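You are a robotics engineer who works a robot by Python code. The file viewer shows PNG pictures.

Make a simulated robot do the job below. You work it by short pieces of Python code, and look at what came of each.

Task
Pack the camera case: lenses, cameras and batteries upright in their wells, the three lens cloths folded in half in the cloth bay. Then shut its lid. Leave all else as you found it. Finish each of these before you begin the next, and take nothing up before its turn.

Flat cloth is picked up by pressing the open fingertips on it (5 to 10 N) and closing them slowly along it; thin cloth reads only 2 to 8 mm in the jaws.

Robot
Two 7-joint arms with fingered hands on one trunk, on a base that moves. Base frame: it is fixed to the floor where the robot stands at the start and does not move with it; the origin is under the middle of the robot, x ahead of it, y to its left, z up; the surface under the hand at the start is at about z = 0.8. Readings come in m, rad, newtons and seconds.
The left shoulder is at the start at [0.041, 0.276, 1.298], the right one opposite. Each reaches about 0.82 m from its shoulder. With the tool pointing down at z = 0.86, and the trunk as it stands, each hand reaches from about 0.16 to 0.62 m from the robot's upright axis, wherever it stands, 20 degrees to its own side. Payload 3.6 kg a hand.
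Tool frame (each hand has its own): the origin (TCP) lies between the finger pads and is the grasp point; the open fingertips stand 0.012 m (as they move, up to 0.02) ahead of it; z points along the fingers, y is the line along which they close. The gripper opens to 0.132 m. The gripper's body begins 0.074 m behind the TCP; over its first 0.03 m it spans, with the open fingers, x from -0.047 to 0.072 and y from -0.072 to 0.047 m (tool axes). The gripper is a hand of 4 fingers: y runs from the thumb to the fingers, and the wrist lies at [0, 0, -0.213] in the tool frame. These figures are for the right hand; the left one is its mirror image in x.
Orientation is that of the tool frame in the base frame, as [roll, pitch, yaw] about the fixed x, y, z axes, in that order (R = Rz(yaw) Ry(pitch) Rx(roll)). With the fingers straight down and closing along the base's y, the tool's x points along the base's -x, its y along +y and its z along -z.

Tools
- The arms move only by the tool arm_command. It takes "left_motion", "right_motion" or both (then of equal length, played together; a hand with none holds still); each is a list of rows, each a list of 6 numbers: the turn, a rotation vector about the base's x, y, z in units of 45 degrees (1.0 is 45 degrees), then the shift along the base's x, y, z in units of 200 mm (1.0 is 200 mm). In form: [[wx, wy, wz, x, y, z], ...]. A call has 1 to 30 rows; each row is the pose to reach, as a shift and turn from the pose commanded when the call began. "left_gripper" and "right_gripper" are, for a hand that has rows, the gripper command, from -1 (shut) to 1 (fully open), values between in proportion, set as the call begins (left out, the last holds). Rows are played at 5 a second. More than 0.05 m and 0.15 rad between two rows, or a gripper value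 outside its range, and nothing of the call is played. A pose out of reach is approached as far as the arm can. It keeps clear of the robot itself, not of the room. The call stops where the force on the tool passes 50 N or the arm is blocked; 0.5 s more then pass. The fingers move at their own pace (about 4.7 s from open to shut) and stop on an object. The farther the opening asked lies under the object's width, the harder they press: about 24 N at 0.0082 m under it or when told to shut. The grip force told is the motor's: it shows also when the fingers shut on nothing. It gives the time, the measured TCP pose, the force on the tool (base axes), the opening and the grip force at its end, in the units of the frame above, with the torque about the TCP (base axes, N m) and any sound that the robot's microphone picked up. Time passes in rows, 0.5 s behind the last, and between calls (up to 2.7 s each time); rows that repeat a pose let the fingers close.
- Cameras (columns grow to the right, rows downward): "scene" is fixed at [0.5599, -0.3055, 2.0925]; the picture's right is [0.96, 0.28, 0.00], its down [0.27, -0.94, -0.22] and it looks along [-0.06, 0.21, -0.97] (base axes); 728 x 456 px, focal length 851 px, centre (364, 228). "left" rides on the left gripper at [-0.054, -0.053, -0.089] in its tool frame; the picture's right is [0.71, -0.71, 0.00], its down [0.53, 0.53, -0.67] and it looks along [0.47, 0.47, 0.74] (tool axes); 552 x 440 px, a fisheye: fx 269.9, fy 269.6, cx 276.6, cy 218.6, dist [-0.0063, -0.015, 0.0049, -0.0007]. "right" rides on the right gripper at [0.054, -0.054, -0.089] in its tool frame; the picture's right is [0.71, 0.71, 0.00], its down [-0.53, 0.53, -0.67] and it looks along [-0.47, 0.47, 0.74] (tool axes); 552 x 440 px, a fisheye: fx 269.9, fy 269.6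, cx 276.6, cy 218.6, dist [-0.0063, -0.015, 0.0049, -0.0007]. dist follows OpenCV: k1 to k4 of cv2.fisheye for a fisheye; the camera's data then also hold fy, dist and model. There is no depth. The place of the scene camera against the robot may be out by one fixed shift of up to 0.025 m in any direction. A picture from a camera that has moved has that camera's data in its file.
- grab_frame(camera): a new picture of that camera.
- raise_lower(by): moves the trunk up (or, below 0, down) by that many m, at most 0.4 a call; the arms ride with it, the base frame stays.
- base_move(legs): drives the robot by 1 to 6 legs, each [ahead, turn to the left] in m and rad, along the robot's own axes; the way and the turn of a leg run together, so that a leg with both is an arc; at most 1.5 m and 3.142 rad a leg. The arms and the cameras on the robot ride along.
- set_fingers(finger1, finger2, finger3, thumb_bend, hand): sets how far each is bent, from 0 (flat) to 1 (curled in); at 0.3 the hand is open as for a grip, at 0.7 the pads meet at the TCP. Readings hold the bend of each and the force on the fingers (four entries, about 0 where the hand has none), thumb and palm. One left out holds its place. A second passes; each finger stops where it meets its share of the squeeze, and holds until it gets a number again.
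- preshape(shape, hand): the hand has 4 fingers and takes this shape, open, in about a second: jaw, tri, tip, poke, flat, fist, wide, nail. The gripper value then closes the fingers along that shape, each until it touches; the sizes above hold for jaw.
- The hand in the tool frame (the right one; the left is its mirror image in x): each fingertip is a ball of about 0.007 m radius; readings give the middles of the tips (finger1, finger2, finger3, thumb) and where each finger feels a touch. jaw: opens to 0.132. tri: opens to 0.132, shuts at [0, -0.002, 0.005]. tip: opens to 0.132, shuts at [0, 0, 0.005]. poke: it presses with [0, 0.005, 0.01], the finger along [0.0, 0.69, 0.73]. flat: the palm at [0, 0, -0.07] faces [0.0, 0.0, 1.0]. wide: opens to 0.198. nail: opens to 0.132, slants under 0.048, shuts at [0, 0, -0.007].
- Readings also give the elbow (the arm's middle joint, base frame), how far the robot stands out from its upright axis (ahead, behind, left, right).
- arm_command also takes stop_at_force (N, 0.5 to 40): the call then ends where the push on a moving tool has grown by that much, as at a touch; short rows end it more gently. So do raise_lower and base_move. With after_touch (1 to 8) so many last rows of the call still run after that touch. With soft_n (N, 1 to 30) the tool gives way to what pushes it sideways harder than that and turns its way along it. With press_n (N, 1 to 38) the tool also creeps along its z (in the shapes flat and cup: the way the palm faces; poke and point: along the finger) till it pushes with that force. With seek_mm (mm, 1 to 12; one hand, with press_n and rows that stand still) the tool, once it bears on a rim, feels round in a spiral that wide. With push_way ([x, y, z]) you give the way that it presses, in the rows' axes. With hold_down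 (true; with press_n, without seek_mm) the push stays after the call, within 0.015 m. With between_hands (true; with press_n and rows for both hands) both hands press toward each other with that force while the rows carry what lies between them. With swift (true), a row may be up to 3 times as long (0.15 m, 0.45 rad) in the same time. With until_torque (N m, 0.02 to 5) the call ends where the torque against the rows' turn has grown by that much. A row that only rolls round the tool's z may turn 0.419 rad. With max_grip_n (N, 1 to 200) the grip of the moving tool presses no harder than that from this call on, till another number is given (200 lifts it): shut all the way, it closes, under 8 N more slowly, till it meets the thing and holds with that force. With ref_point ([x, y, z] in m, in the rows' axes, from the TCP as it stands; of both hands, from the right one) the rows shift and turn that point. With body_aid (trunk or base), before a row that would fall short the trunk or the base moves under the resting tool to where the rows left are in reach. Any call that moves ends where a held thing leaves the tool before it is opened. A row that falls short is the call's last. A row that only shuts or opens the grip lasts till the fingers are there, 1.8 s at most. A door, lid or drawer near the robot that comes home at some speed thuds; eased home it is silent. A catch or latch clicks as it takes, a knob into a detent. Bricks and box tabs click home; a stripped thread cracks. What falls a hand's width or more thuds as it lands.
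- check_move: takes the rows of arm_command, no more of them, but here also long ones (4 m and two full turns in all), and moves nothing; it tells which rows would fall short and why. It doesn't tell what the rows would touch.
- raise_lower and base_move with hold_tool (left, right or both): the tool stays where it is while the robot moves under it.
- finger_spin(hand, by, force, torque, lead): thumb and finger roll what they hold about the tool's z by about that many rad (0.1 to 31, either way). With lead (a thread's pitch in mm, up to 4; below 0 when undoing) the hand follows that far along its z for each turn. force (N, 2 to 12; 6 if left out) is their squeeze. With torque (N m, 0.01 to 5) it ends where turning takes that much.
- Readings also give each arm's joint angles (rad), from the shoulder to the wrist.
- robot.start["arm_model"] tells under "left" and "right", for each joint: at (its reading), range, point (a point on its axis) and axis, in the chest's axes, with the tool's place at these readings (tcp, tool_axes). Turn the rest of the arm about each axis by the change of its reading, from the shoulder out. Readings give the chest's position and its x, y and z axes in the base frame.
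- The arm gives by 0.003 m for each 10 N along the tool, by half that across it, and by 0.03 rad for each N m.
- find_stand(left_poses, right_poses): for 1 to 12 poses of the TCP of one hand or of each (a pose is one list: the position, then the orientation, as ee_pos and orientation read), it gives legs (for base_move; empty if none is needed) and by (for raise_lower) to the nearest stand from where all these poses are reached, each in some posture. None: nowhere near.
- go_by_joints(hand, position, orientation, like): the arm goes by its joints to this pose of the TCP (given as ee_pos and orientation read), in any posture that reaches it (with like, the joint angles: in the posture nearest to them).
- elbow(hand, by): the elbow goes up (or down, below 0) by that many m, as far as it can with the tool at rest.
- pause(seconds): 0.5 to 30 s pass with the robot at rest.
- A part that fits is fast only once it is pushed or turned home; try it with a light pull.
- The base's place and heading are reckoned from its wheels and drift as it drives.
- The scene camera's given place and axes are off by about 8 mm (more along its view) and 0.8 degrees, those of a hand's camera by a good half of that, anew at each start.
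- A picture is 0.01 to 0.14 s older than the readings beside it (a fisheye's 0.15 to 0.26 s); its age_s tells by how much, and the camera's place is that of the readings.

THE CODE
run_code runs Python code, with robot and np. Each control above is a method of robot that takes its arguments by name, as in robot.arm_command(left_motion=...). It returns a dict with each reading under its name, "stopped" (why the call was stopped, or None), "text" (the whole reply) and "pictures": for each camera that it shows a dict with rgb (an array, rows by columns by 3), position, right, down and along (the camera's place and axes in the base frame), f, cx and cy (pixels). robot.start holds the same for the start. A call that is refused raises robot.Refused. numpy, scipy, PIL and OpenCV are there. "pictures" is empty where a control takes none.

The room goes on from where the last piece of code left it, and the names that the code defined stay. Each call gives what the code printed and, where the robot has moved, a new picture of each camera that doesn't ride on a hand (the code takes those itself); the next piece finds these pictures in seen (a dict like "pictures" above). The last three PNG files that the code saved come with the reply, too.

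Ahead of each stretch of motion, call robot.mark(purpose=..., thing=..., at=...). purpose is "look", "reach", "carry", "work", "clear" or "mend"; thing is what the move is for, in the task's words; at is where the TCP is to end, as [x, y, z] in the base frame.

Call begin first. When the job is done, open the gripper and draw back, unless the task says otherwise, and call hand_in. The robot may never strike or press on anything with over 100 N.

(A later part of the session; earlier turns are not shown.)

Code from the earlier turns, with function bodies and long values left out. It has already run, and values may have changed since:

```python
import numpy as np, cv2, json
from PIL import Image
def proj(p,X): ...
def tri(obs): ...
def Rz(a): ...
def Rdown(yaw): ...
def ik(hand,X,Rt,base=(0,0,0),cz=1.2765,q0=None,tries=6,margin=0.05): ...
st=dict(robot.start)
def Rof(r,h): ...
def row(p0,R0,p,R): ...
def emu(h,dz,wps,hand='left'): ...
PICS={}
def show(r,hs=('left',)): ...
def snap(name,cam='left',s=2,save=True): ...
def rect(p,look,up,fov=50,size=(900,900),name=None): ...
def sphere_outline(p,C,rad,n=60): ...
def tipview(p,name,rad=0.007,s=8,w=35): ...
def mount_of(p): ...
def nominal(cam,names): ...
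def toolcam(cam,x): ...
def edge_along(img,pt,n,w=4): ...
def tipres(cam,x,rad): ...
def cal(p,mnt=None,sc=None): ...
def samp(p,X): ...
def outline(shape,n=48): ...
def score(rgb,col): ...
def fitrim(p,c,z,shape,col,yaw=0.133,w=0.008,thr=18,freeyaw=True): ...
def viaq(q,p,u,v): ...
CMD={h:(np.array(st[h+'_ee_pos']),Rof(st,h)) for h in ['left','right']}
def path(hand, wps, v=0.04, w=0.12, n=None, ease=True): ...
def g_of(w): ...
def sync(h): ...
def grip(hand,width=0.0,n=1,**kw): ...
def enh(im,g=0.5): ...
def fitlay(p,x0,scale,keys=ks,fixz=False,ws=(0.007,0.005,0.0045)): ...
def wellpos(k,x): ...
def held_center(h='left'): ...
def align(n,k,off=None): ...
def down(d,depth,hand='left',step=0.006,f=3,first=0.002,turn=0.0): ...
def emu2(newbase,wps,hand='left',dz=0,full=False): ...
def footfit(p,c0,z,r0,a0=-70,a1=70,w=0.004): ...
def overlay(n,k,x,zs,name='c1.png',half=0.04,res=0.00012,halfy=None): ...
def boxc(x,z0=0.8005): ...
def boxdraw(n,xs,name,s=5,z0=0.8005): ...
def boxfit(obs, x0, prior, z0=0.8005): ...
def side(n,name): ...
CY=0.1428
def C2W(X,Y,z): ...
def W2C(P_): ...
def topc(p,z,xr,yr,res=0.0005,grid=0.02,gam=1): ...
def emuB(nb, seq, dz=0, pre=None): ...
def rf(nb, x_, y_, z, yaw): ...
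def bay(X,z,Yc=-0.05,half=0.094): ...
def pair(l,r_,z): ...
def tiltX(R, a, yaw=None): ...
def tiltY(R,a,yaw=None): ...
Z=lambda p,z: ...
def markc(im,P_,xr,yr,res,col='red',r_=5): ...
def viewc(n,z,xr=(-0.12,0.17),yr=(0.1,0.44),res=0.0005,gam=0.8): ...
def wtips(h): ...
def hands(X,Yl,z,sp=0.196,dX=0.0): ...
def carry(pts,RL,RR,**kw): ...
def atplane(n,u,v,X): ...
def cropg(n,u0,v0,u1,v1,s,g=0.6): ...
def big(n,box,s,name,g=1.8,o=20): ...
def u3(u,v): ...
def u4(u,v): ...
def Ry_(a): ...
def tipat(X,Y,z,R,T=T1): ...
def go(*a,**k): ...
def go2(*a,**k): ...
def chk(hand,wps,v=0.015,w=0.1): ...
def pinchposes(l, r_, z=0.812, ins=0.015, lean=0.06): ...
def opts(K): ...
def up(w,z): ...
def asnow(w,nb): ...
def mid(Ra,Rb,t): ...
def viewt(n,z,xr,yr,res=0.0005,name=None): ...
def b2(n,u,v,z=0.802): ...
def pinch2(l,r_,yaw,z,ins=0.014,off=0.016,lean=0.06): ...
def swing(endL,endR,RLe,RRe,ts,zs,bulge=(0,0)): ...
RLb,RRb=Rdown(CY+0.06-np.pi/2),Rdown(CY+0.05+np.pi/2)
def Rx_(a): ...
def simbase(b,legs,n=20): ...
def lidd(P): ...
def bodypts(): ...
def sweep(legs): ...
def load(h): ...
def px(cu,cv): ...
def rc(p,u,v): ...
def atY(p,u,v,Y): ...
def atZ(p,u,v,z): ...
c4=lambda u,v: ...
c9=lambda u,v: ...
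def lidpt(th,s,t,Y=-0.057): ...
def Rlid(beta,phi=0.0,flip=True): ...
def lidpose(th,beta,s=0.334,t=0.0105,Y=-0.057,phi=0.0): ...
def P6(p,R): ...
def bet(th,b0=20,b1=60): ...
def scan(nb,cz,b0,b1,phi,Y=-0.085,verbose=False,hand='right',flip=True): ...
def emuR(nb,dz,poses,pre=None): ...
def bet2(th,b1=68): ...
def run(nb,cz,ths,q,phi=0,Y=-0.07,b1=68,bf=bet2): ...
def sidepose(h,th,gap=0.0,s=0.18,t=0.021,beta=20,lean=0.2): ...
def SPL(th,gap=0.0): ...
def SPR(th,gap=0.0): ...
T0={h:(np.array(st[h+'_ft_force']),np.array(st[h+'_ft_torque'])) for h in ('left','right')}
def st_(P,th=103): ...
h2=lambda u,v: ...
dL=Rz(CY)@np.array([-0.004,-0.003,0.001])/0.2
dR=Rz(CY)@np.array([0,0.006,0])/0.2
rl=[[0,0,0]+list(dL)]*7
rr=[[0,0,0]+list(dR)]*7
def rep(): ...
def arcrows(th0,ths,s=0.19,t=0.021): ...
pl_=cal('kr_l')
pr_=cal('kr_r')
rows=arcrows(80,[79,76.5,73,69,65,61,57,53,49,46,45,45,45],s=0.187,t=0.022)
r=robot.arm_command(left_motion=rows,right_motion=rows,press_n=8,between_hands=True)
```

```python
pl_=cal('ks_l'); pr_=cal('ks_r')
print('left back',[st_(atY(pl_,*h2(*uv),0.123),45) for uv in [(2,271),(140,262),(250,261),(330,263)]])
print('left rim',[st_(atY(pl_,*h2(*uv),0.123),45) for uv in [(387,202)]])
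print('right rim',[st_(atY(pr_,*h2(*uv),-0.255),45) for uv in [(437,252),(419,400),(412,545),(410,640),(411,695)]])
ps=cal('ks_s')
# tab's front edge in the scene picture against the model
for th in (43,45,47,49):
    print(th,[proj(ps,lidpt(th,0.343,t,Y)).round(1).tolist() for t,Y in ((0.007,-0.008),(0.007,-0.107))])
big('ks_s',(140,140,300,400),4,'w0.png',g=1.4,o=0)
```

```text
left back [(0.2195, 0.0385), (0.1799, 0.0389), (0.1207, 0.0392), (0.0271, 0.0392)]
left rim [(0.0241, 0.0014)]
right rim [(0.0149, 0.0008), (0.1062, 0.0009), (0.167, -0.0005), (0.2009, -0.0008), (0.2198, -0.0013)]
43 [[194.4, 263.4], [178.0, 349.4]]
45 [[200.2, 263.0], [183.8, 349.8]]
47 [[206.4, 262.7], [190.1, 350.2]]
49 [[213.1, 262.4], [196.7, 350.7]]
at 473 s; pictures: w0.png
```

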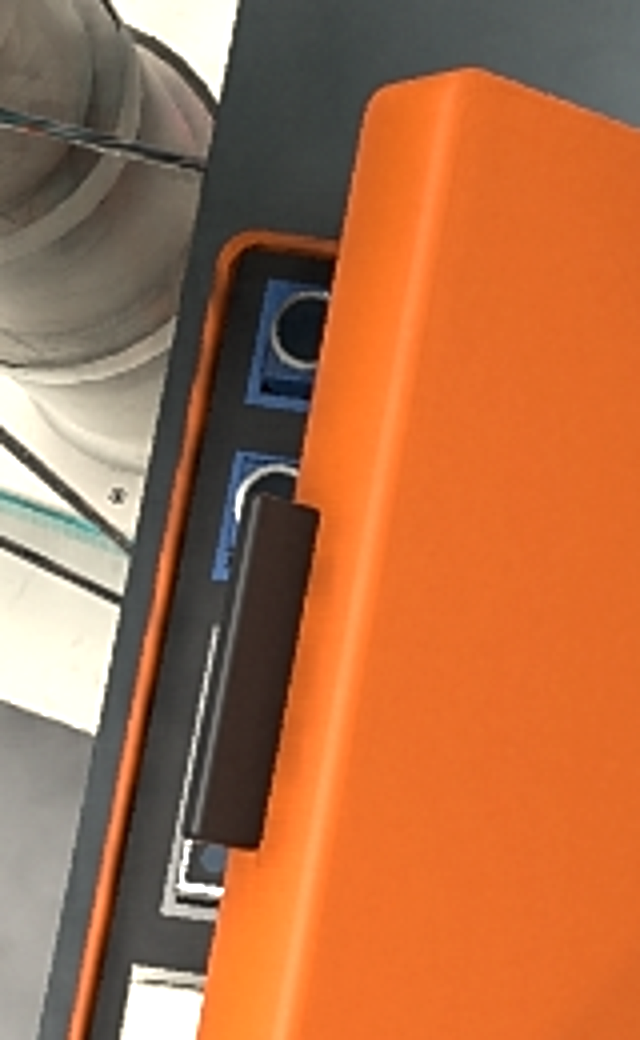

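```python
rows=arcrows(45.3,[44,41.5,38,34,30,26,22,18,14.5,11.5,9,7,5.3,4,3,2.2,1.5,0.9,0.3,-0.3,-0.9,-0.9,-0.9],s=0.185,t=0.0195)
t=robot.check_move(left_motion=rows,right_motion=rows)['text']; print(t[:300]); assert t.startswith('every')
r=robot.arm_command(left_motion=rows,right_motion=rows,press_n=5.5,between_hands=True); show(r,('left','right')); rep()
snap('kt_s','scene'); snap('kt_l','left'); snap('kt_r','right')
print([st_(W2C(wtips(h)[i]),0) for h,i in (('left',0),('right',2))])
print([l for l in r['text'].split('\n') if not l.startswith(('left_','right_'))])
```

```text
every row is in reach
left fingertips at the last pose, as now bent (base frame): [[0.347, -0.039, 0.869], [0.373, 0.049, 0.859], [0.341, 0.077, 0.841], [0.341, 0.045, 0.848]]
right fingertips at the last pose, as now bent (base frame): [[0.438, -0.533, 0.842], [0.426, -0.501, 0.85], [0.406, -0.421,
stopped: None t 477.4 base [0.044, -0.0074, -0.066] chest [0.0461, -0.0033, 1.2251]
left p [0.3438, 0.038, 0.8617] o [2.744, 0.262, 1.653] F [3.2, 3.6, 20.8] T [-2.13, 0.06, 0.34] w 0.0888 gf 10.2 ff [20.8, 0.0, 0.1, 0.1, 0.0, 0.0]
   q [1.223, 0.506, -1.792, 2.269, -2.653, 1.417, -0.719] elbow [0.3982, 0.319, 1.1399]
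right p [0.4314, -0.495, 0.8672] o [-2.59, 0.236, -1.333] F [4.8, -6.6, 23.7] T [2.32, 0.91, -0.22] w 0.031 gf 11.3 ff [0.0, 0.1, 23.5, 0.0, 0.1, 0.1]
   q [0.244, 1.485, -0.754, 1.731, -1.36, 0.531, -0.204] elbow [0.085, -0.597, 1.1892]
  >> left_touch: [[-0.1009, -0.0018, -0.0123], -, -, -]
  >> right_touch: [-, -, [-0.1011, 0.002, -0.0107], -]
  >> heard: thud
left tip [0.0205 0.1113 0.9013] tool [-0.1017, -0.0008, -0.0152] F [ 3.9  2.7 20.8] bend [0.0, 0.55, 0.54, 0.73]
right tip [ 0.0278 -0.2403  0.9024] tool [-0.101, -0.0004, -0.0138] F [ 4.  -7.  23.2] bend [0.54, 0.73, 0.0, 0.55]
[(0.1915, 0.0483), (0.1842, 0.0494)]
['clock: 477.4', "left joints allow a turn about the tool's z of: [2.094, -4.363]", "right joints allow a turn about the tool's z of: [3.142, -2.793]", 'trunk travel left (down, up): [-0.502, 0.173]', 'robot x, y, heading: [0.044, -0.0074, -0.066]', 'stands out: [0.46, 0.25, 0.42, 0.65]', 'chest position: [0.0461, -0.0033, 1.2251]', 'chest axes: [[0.9977, -0.0678, -0.009], [0.0678, 0.9977, -0.0008], [0.009, 0.0002, 1.0]]', 'heard: thud']
at 477 s; pictures: scene, kt_s.png, kt_l.png, kt_r.png
```

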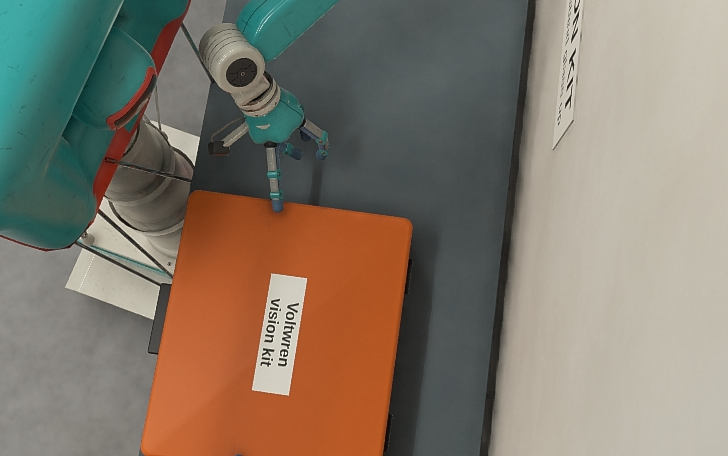

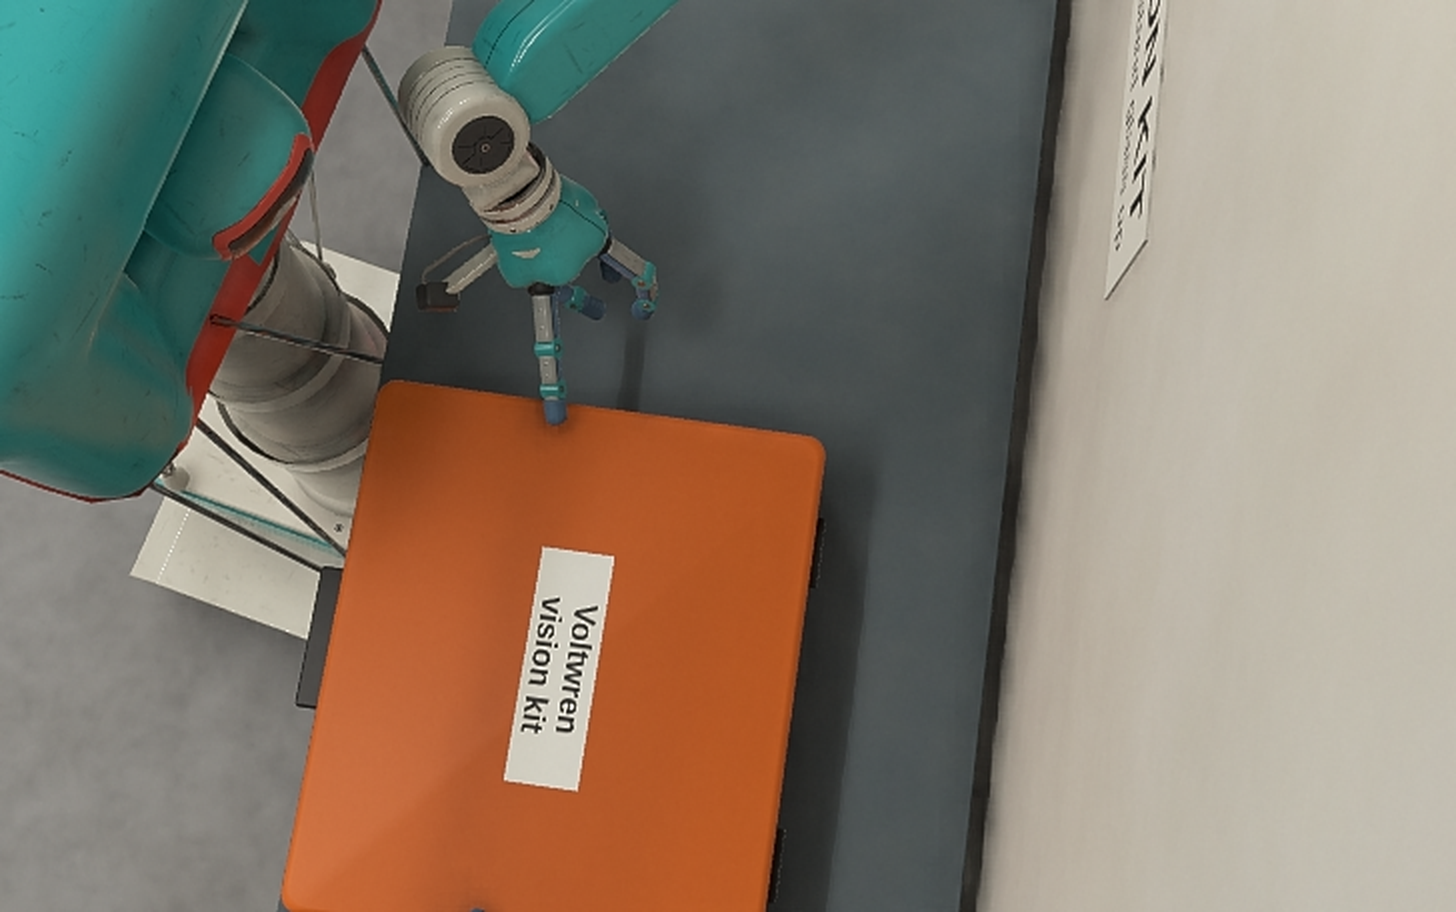

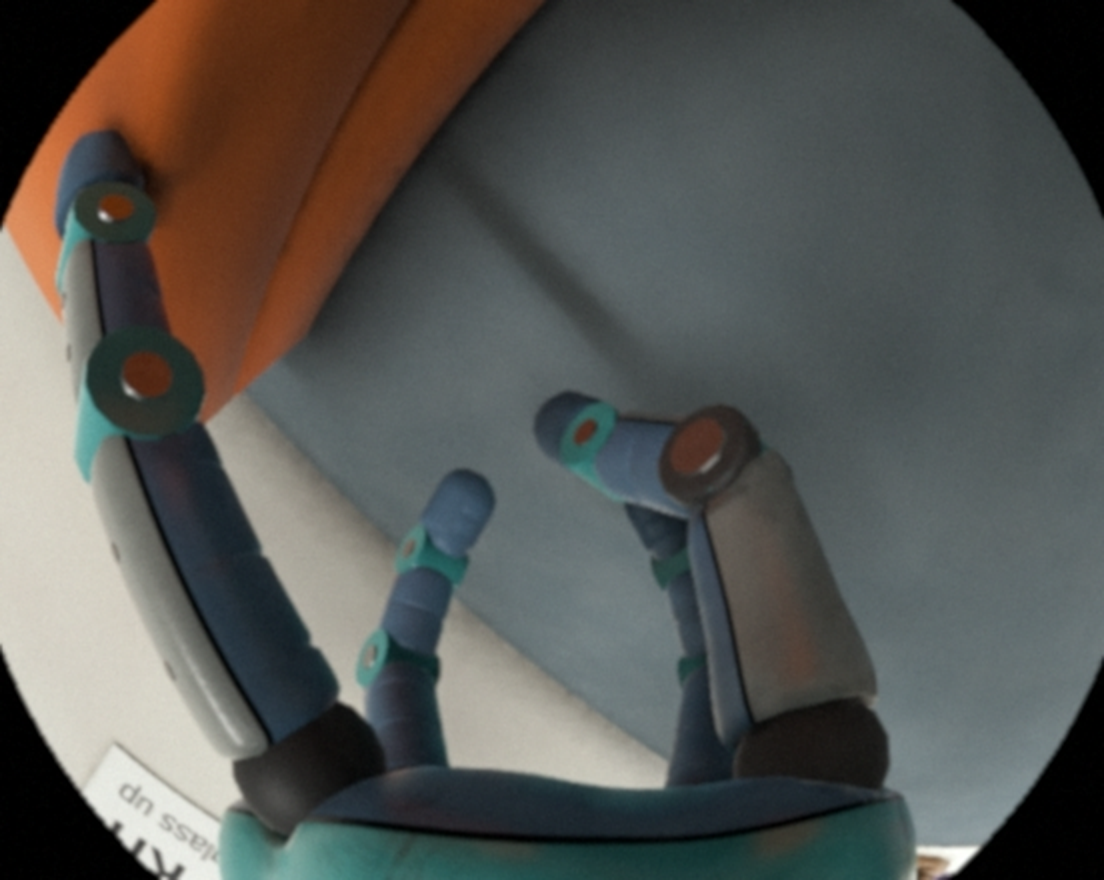

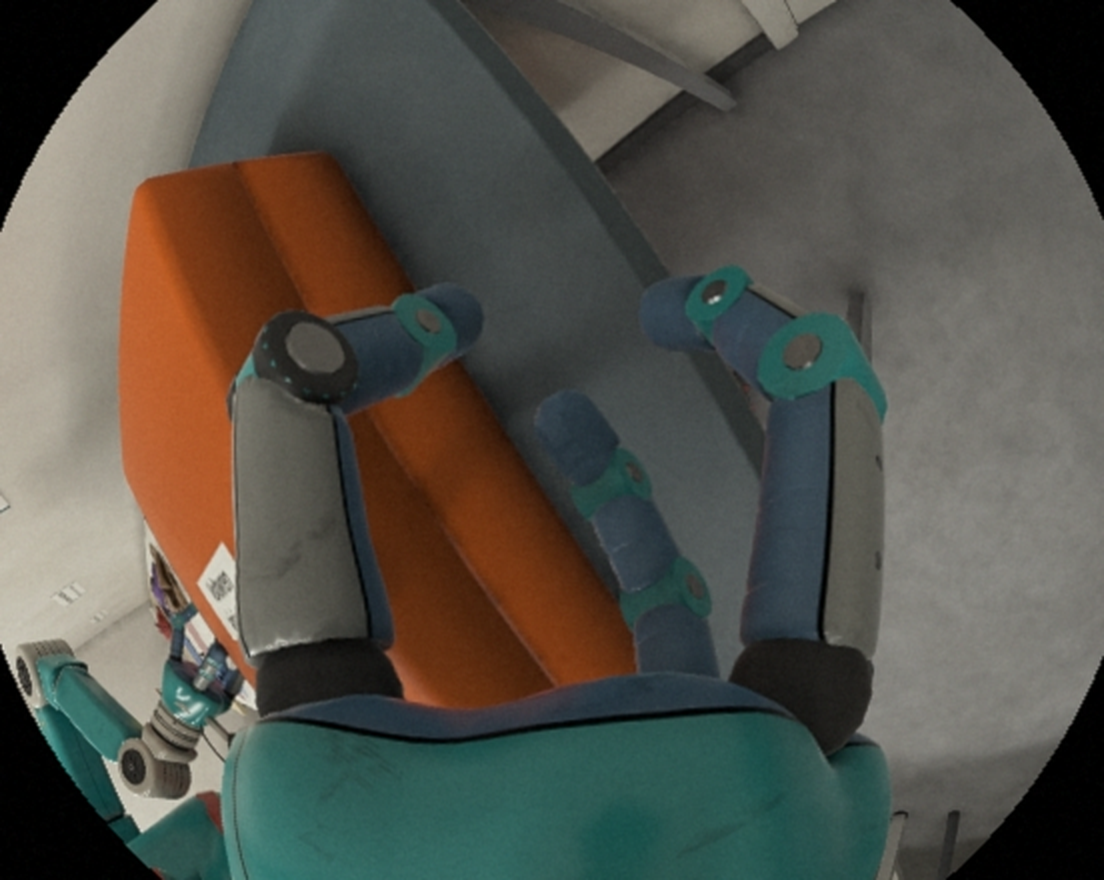

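```python
pLc,pRc=C2W(0.03,0.27,1.0),C2W(0.03,-0.36,1.0)
robot.mark(purpose='clear',thing='lid of the camera case',at=[float(v) for v in pRc])
rows=[[0,0,0,0,0,z/0.2] for z in (0.012,0.03,0.052)]
r=robot.arm_command(left_motion=rows,right_motion=rows); show(r,('left','right'))
sync('left'); sync('right')
RLe=mid(CMD['left'][1],RLb,0.6); RRe=mid(CMD['right'][1],RRb,0.6)
pLc=C2W(0.07,0.27,1.02); pRc=C2W(0.02,-0.38,1.02)
print(go2([(pLc,RLe)],[(pRc,RRe)],v=0.02,check='only'))
```

```text
stopped: None t 479.1 base [0.044, -0.0074, -0.066] chest [0.0475, -0.0042, 1.2252]
left p [0.3431, 0.0403, 0.9039] o [2.745, 0.183, 1.641] F [-0.2, 0.2, -0.2] T [-0.04, -0.02, 0.0] w 0.0802 gf 0.0 ff [0.1, 0.1, 0.0, 0.0, 0.0, 0.0]
   q [1.323, 0.503, -1.707, 2.339, -2.461, 1.511, -0.749] elbow [0.4088, 0.307, 1.1709]
right p [0.4259, -0.4968, 0.9052] o [-2.609, 0.178, -1.332] F [0.0, -0.4, 0.4] T [0.03, 0.05, 0.04] w 0.031 gf 0.0 ff [0.1, 0.0, 0.0, 0.0, 0.1, 0.0]
   q [0.262, 1.607, -0.744, 1.854, -1.436, 0.541, -0.063] elbow [0.0779, -0.6, 1.2269]
ok 9
True
at 479 s; pictures: scene
```

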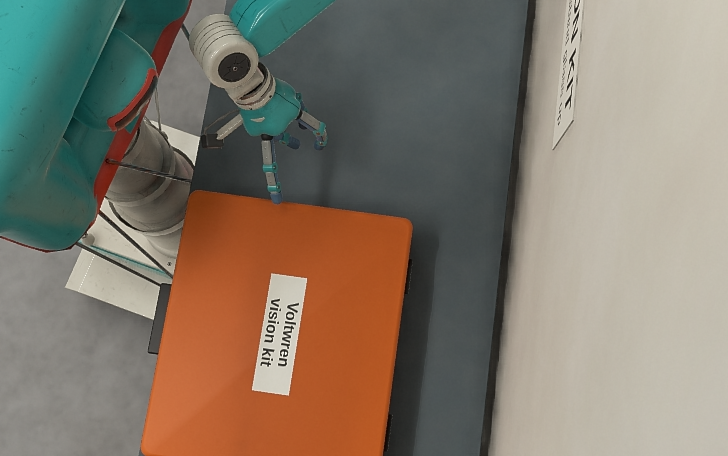

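```python
snap('ku_l','left',save=False); snap('ku_r','right',save=False)
r=go2([(pLc,RLe)],[(pRc,RRe)],v=0.016,hold=2,lw=0.132,rw=0.132)
snap('kv_s','scene',save=False); snap('kv_l','left',save=False); snap('kv_r','right',save=False)
W_=Image.new('RGB',(1380,1100))
for i,n in enumerate(['ku_l','ku_r','kv_l','kv_r']): W_.paste(Image.fromarray(PICS[n]['rgb']).resize((690,550),Image.LANCZOS),((i%2)*690,(i//2)*550))
W_.save('w0.png')
A=viewc('kv_s',0.893,(-0.15,0.23),(-0.2,0.16),0.00055); B=viewc('kp_s',0.853,(-0.15,0.23),(-0.2,0.16),0.00055)
Image.fromarray(np.hstack([A,B])).save('w1.png')
ps=cal('kv_s')
for th in (0,1,2): print(th,[proj(ps,lidpt(th,0.343,0.014,Y)).round(1).tolist() for Y in (-0.008,-0.107)])
big('kv_s',(130,260,200,370),8,'w2.png',g=1.6,o=0)
```

```text
stopped: None t 482.0 base [0.044, -0.0074, -0.066] chest [0.0476, -0.0044, 1.2252]
left p [0.371, 0.1072, 1.0199] o [2.988, 0.087, 1.735] F [-0.5, 0.1, -0.2] T [-0.03, -0.06, 0.0] w 0.1313 gf 0.1 ff [0.0, 0.0, 0.0, 0.1, 0.1, 0.1]
   q [1.522, 0.908, -1.407, 2.395, -1.751, 1.393, -1.082] elbow [0.3878, 0.4012, 1.28]
right p [0.4147, -0.5431, 1.0203] o [-2.925, 0.071, -1.372] F [-0.3, 0.0, 0.0] T [-0.01, -0.02, 0.01] w 0.1313 gf 0.1 ff [0.0, 0.1, 0.0, 0.0, 0.0, 0.0]
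   q [0.534, 1.733, -0.665, 1.794, -1.353, 1.162, -0.012] elbow [0.088, -0.595, 1.2799]
left tips [[-0.0731, 0.0, 0.0055], [0.0002, 0.0729, 0.005], [0.0718, -0.0004, 0.0054], [0.0007, -0.0724, 0.0048]] [0.3, 0.3, 0.3, 0.3]
right tips [[0.0736, 0.0003, 0.0046], [0.0003, 0.073, 0.0055], [-0.0723, 0.0004, 0.0049], [-0.0005, -0.074, 0.0048]] [0.3, 0.3, 0.3, 0.3]
0 [[159.2, 284.5], [145.3, 354.6]]
1 [[158.4, 283.8], [144.4, 354.3]]
2 [[157.6, 283.1], [143.5, 353.9]]
at 482 s; pictures: scene, w0.png, w1.png, w2.png
```

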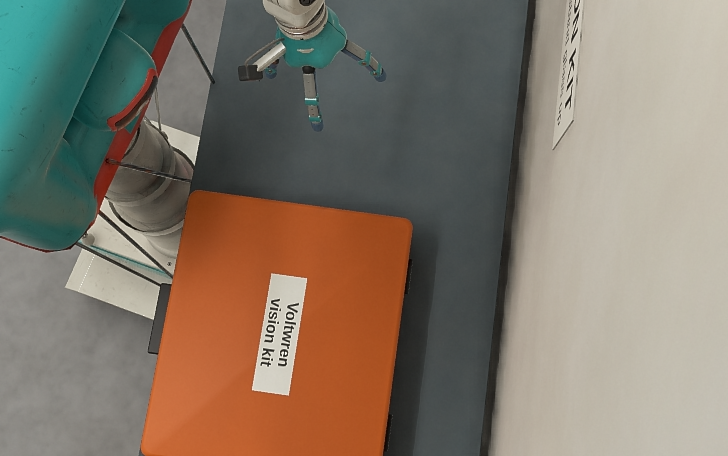

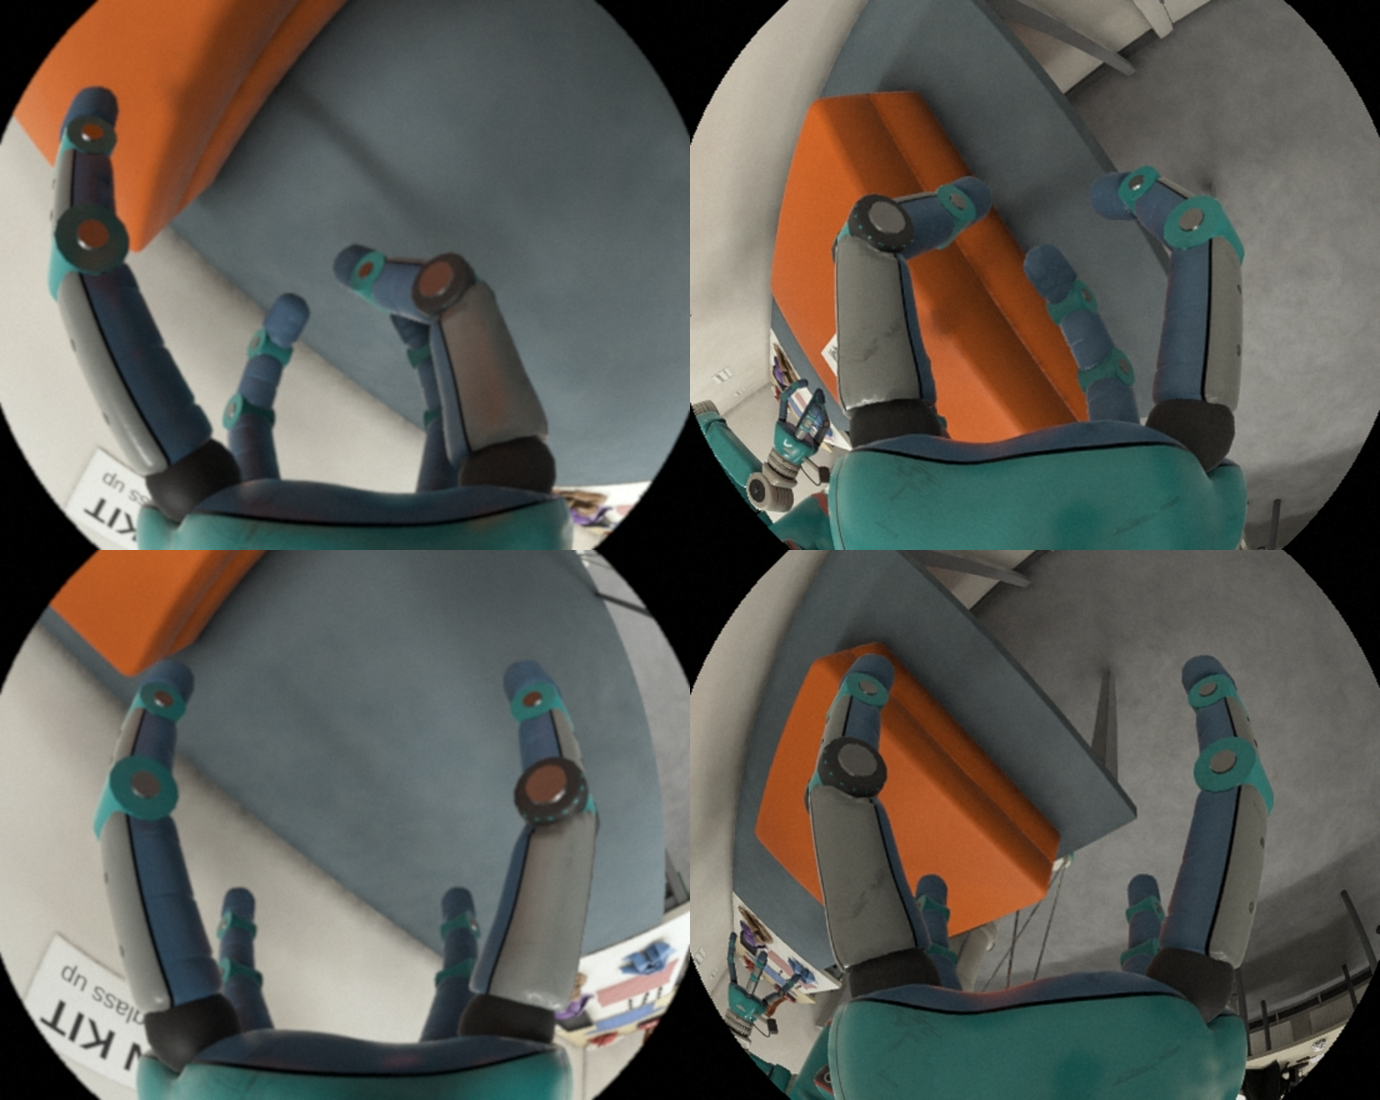

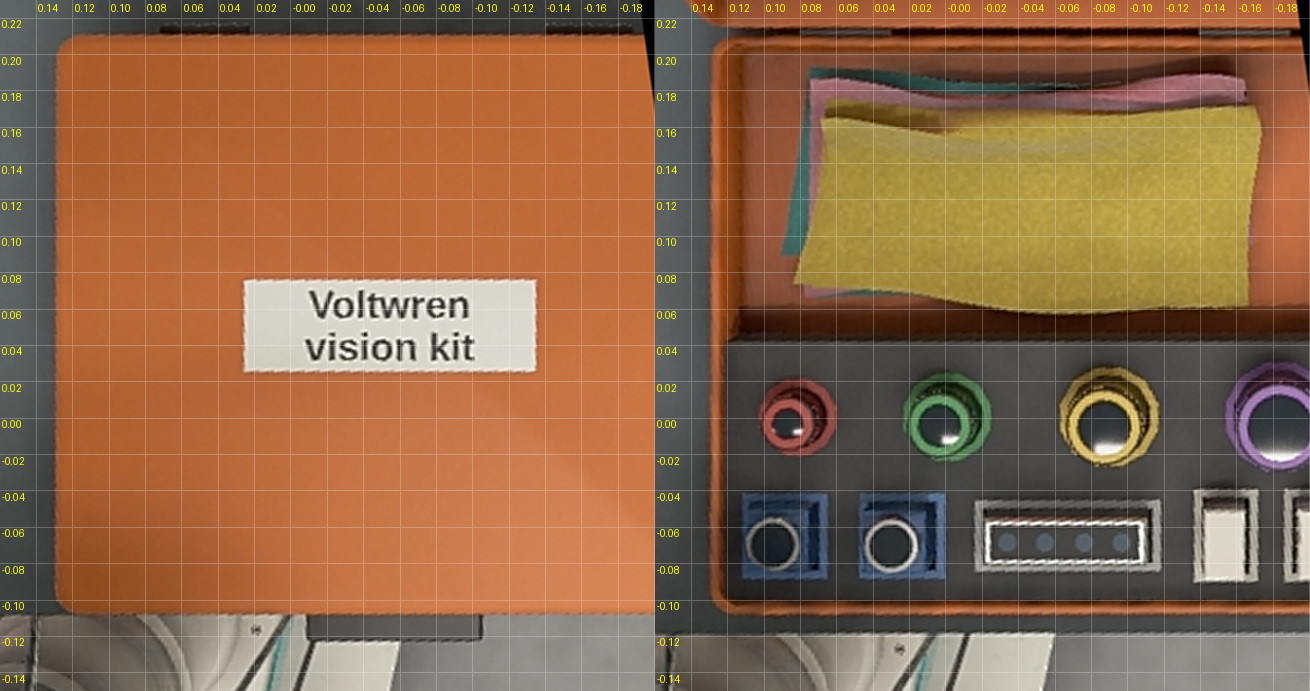

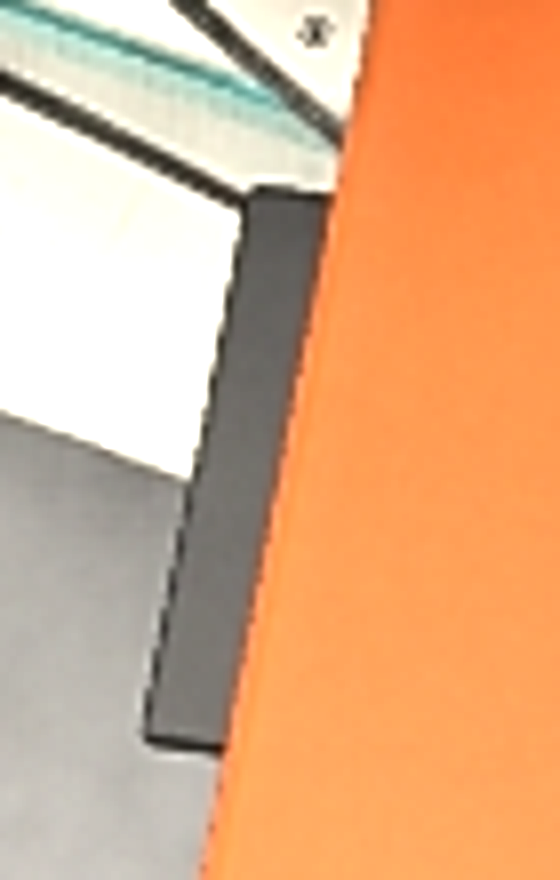

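Request:
hand_in()

```text
Handed in.
```

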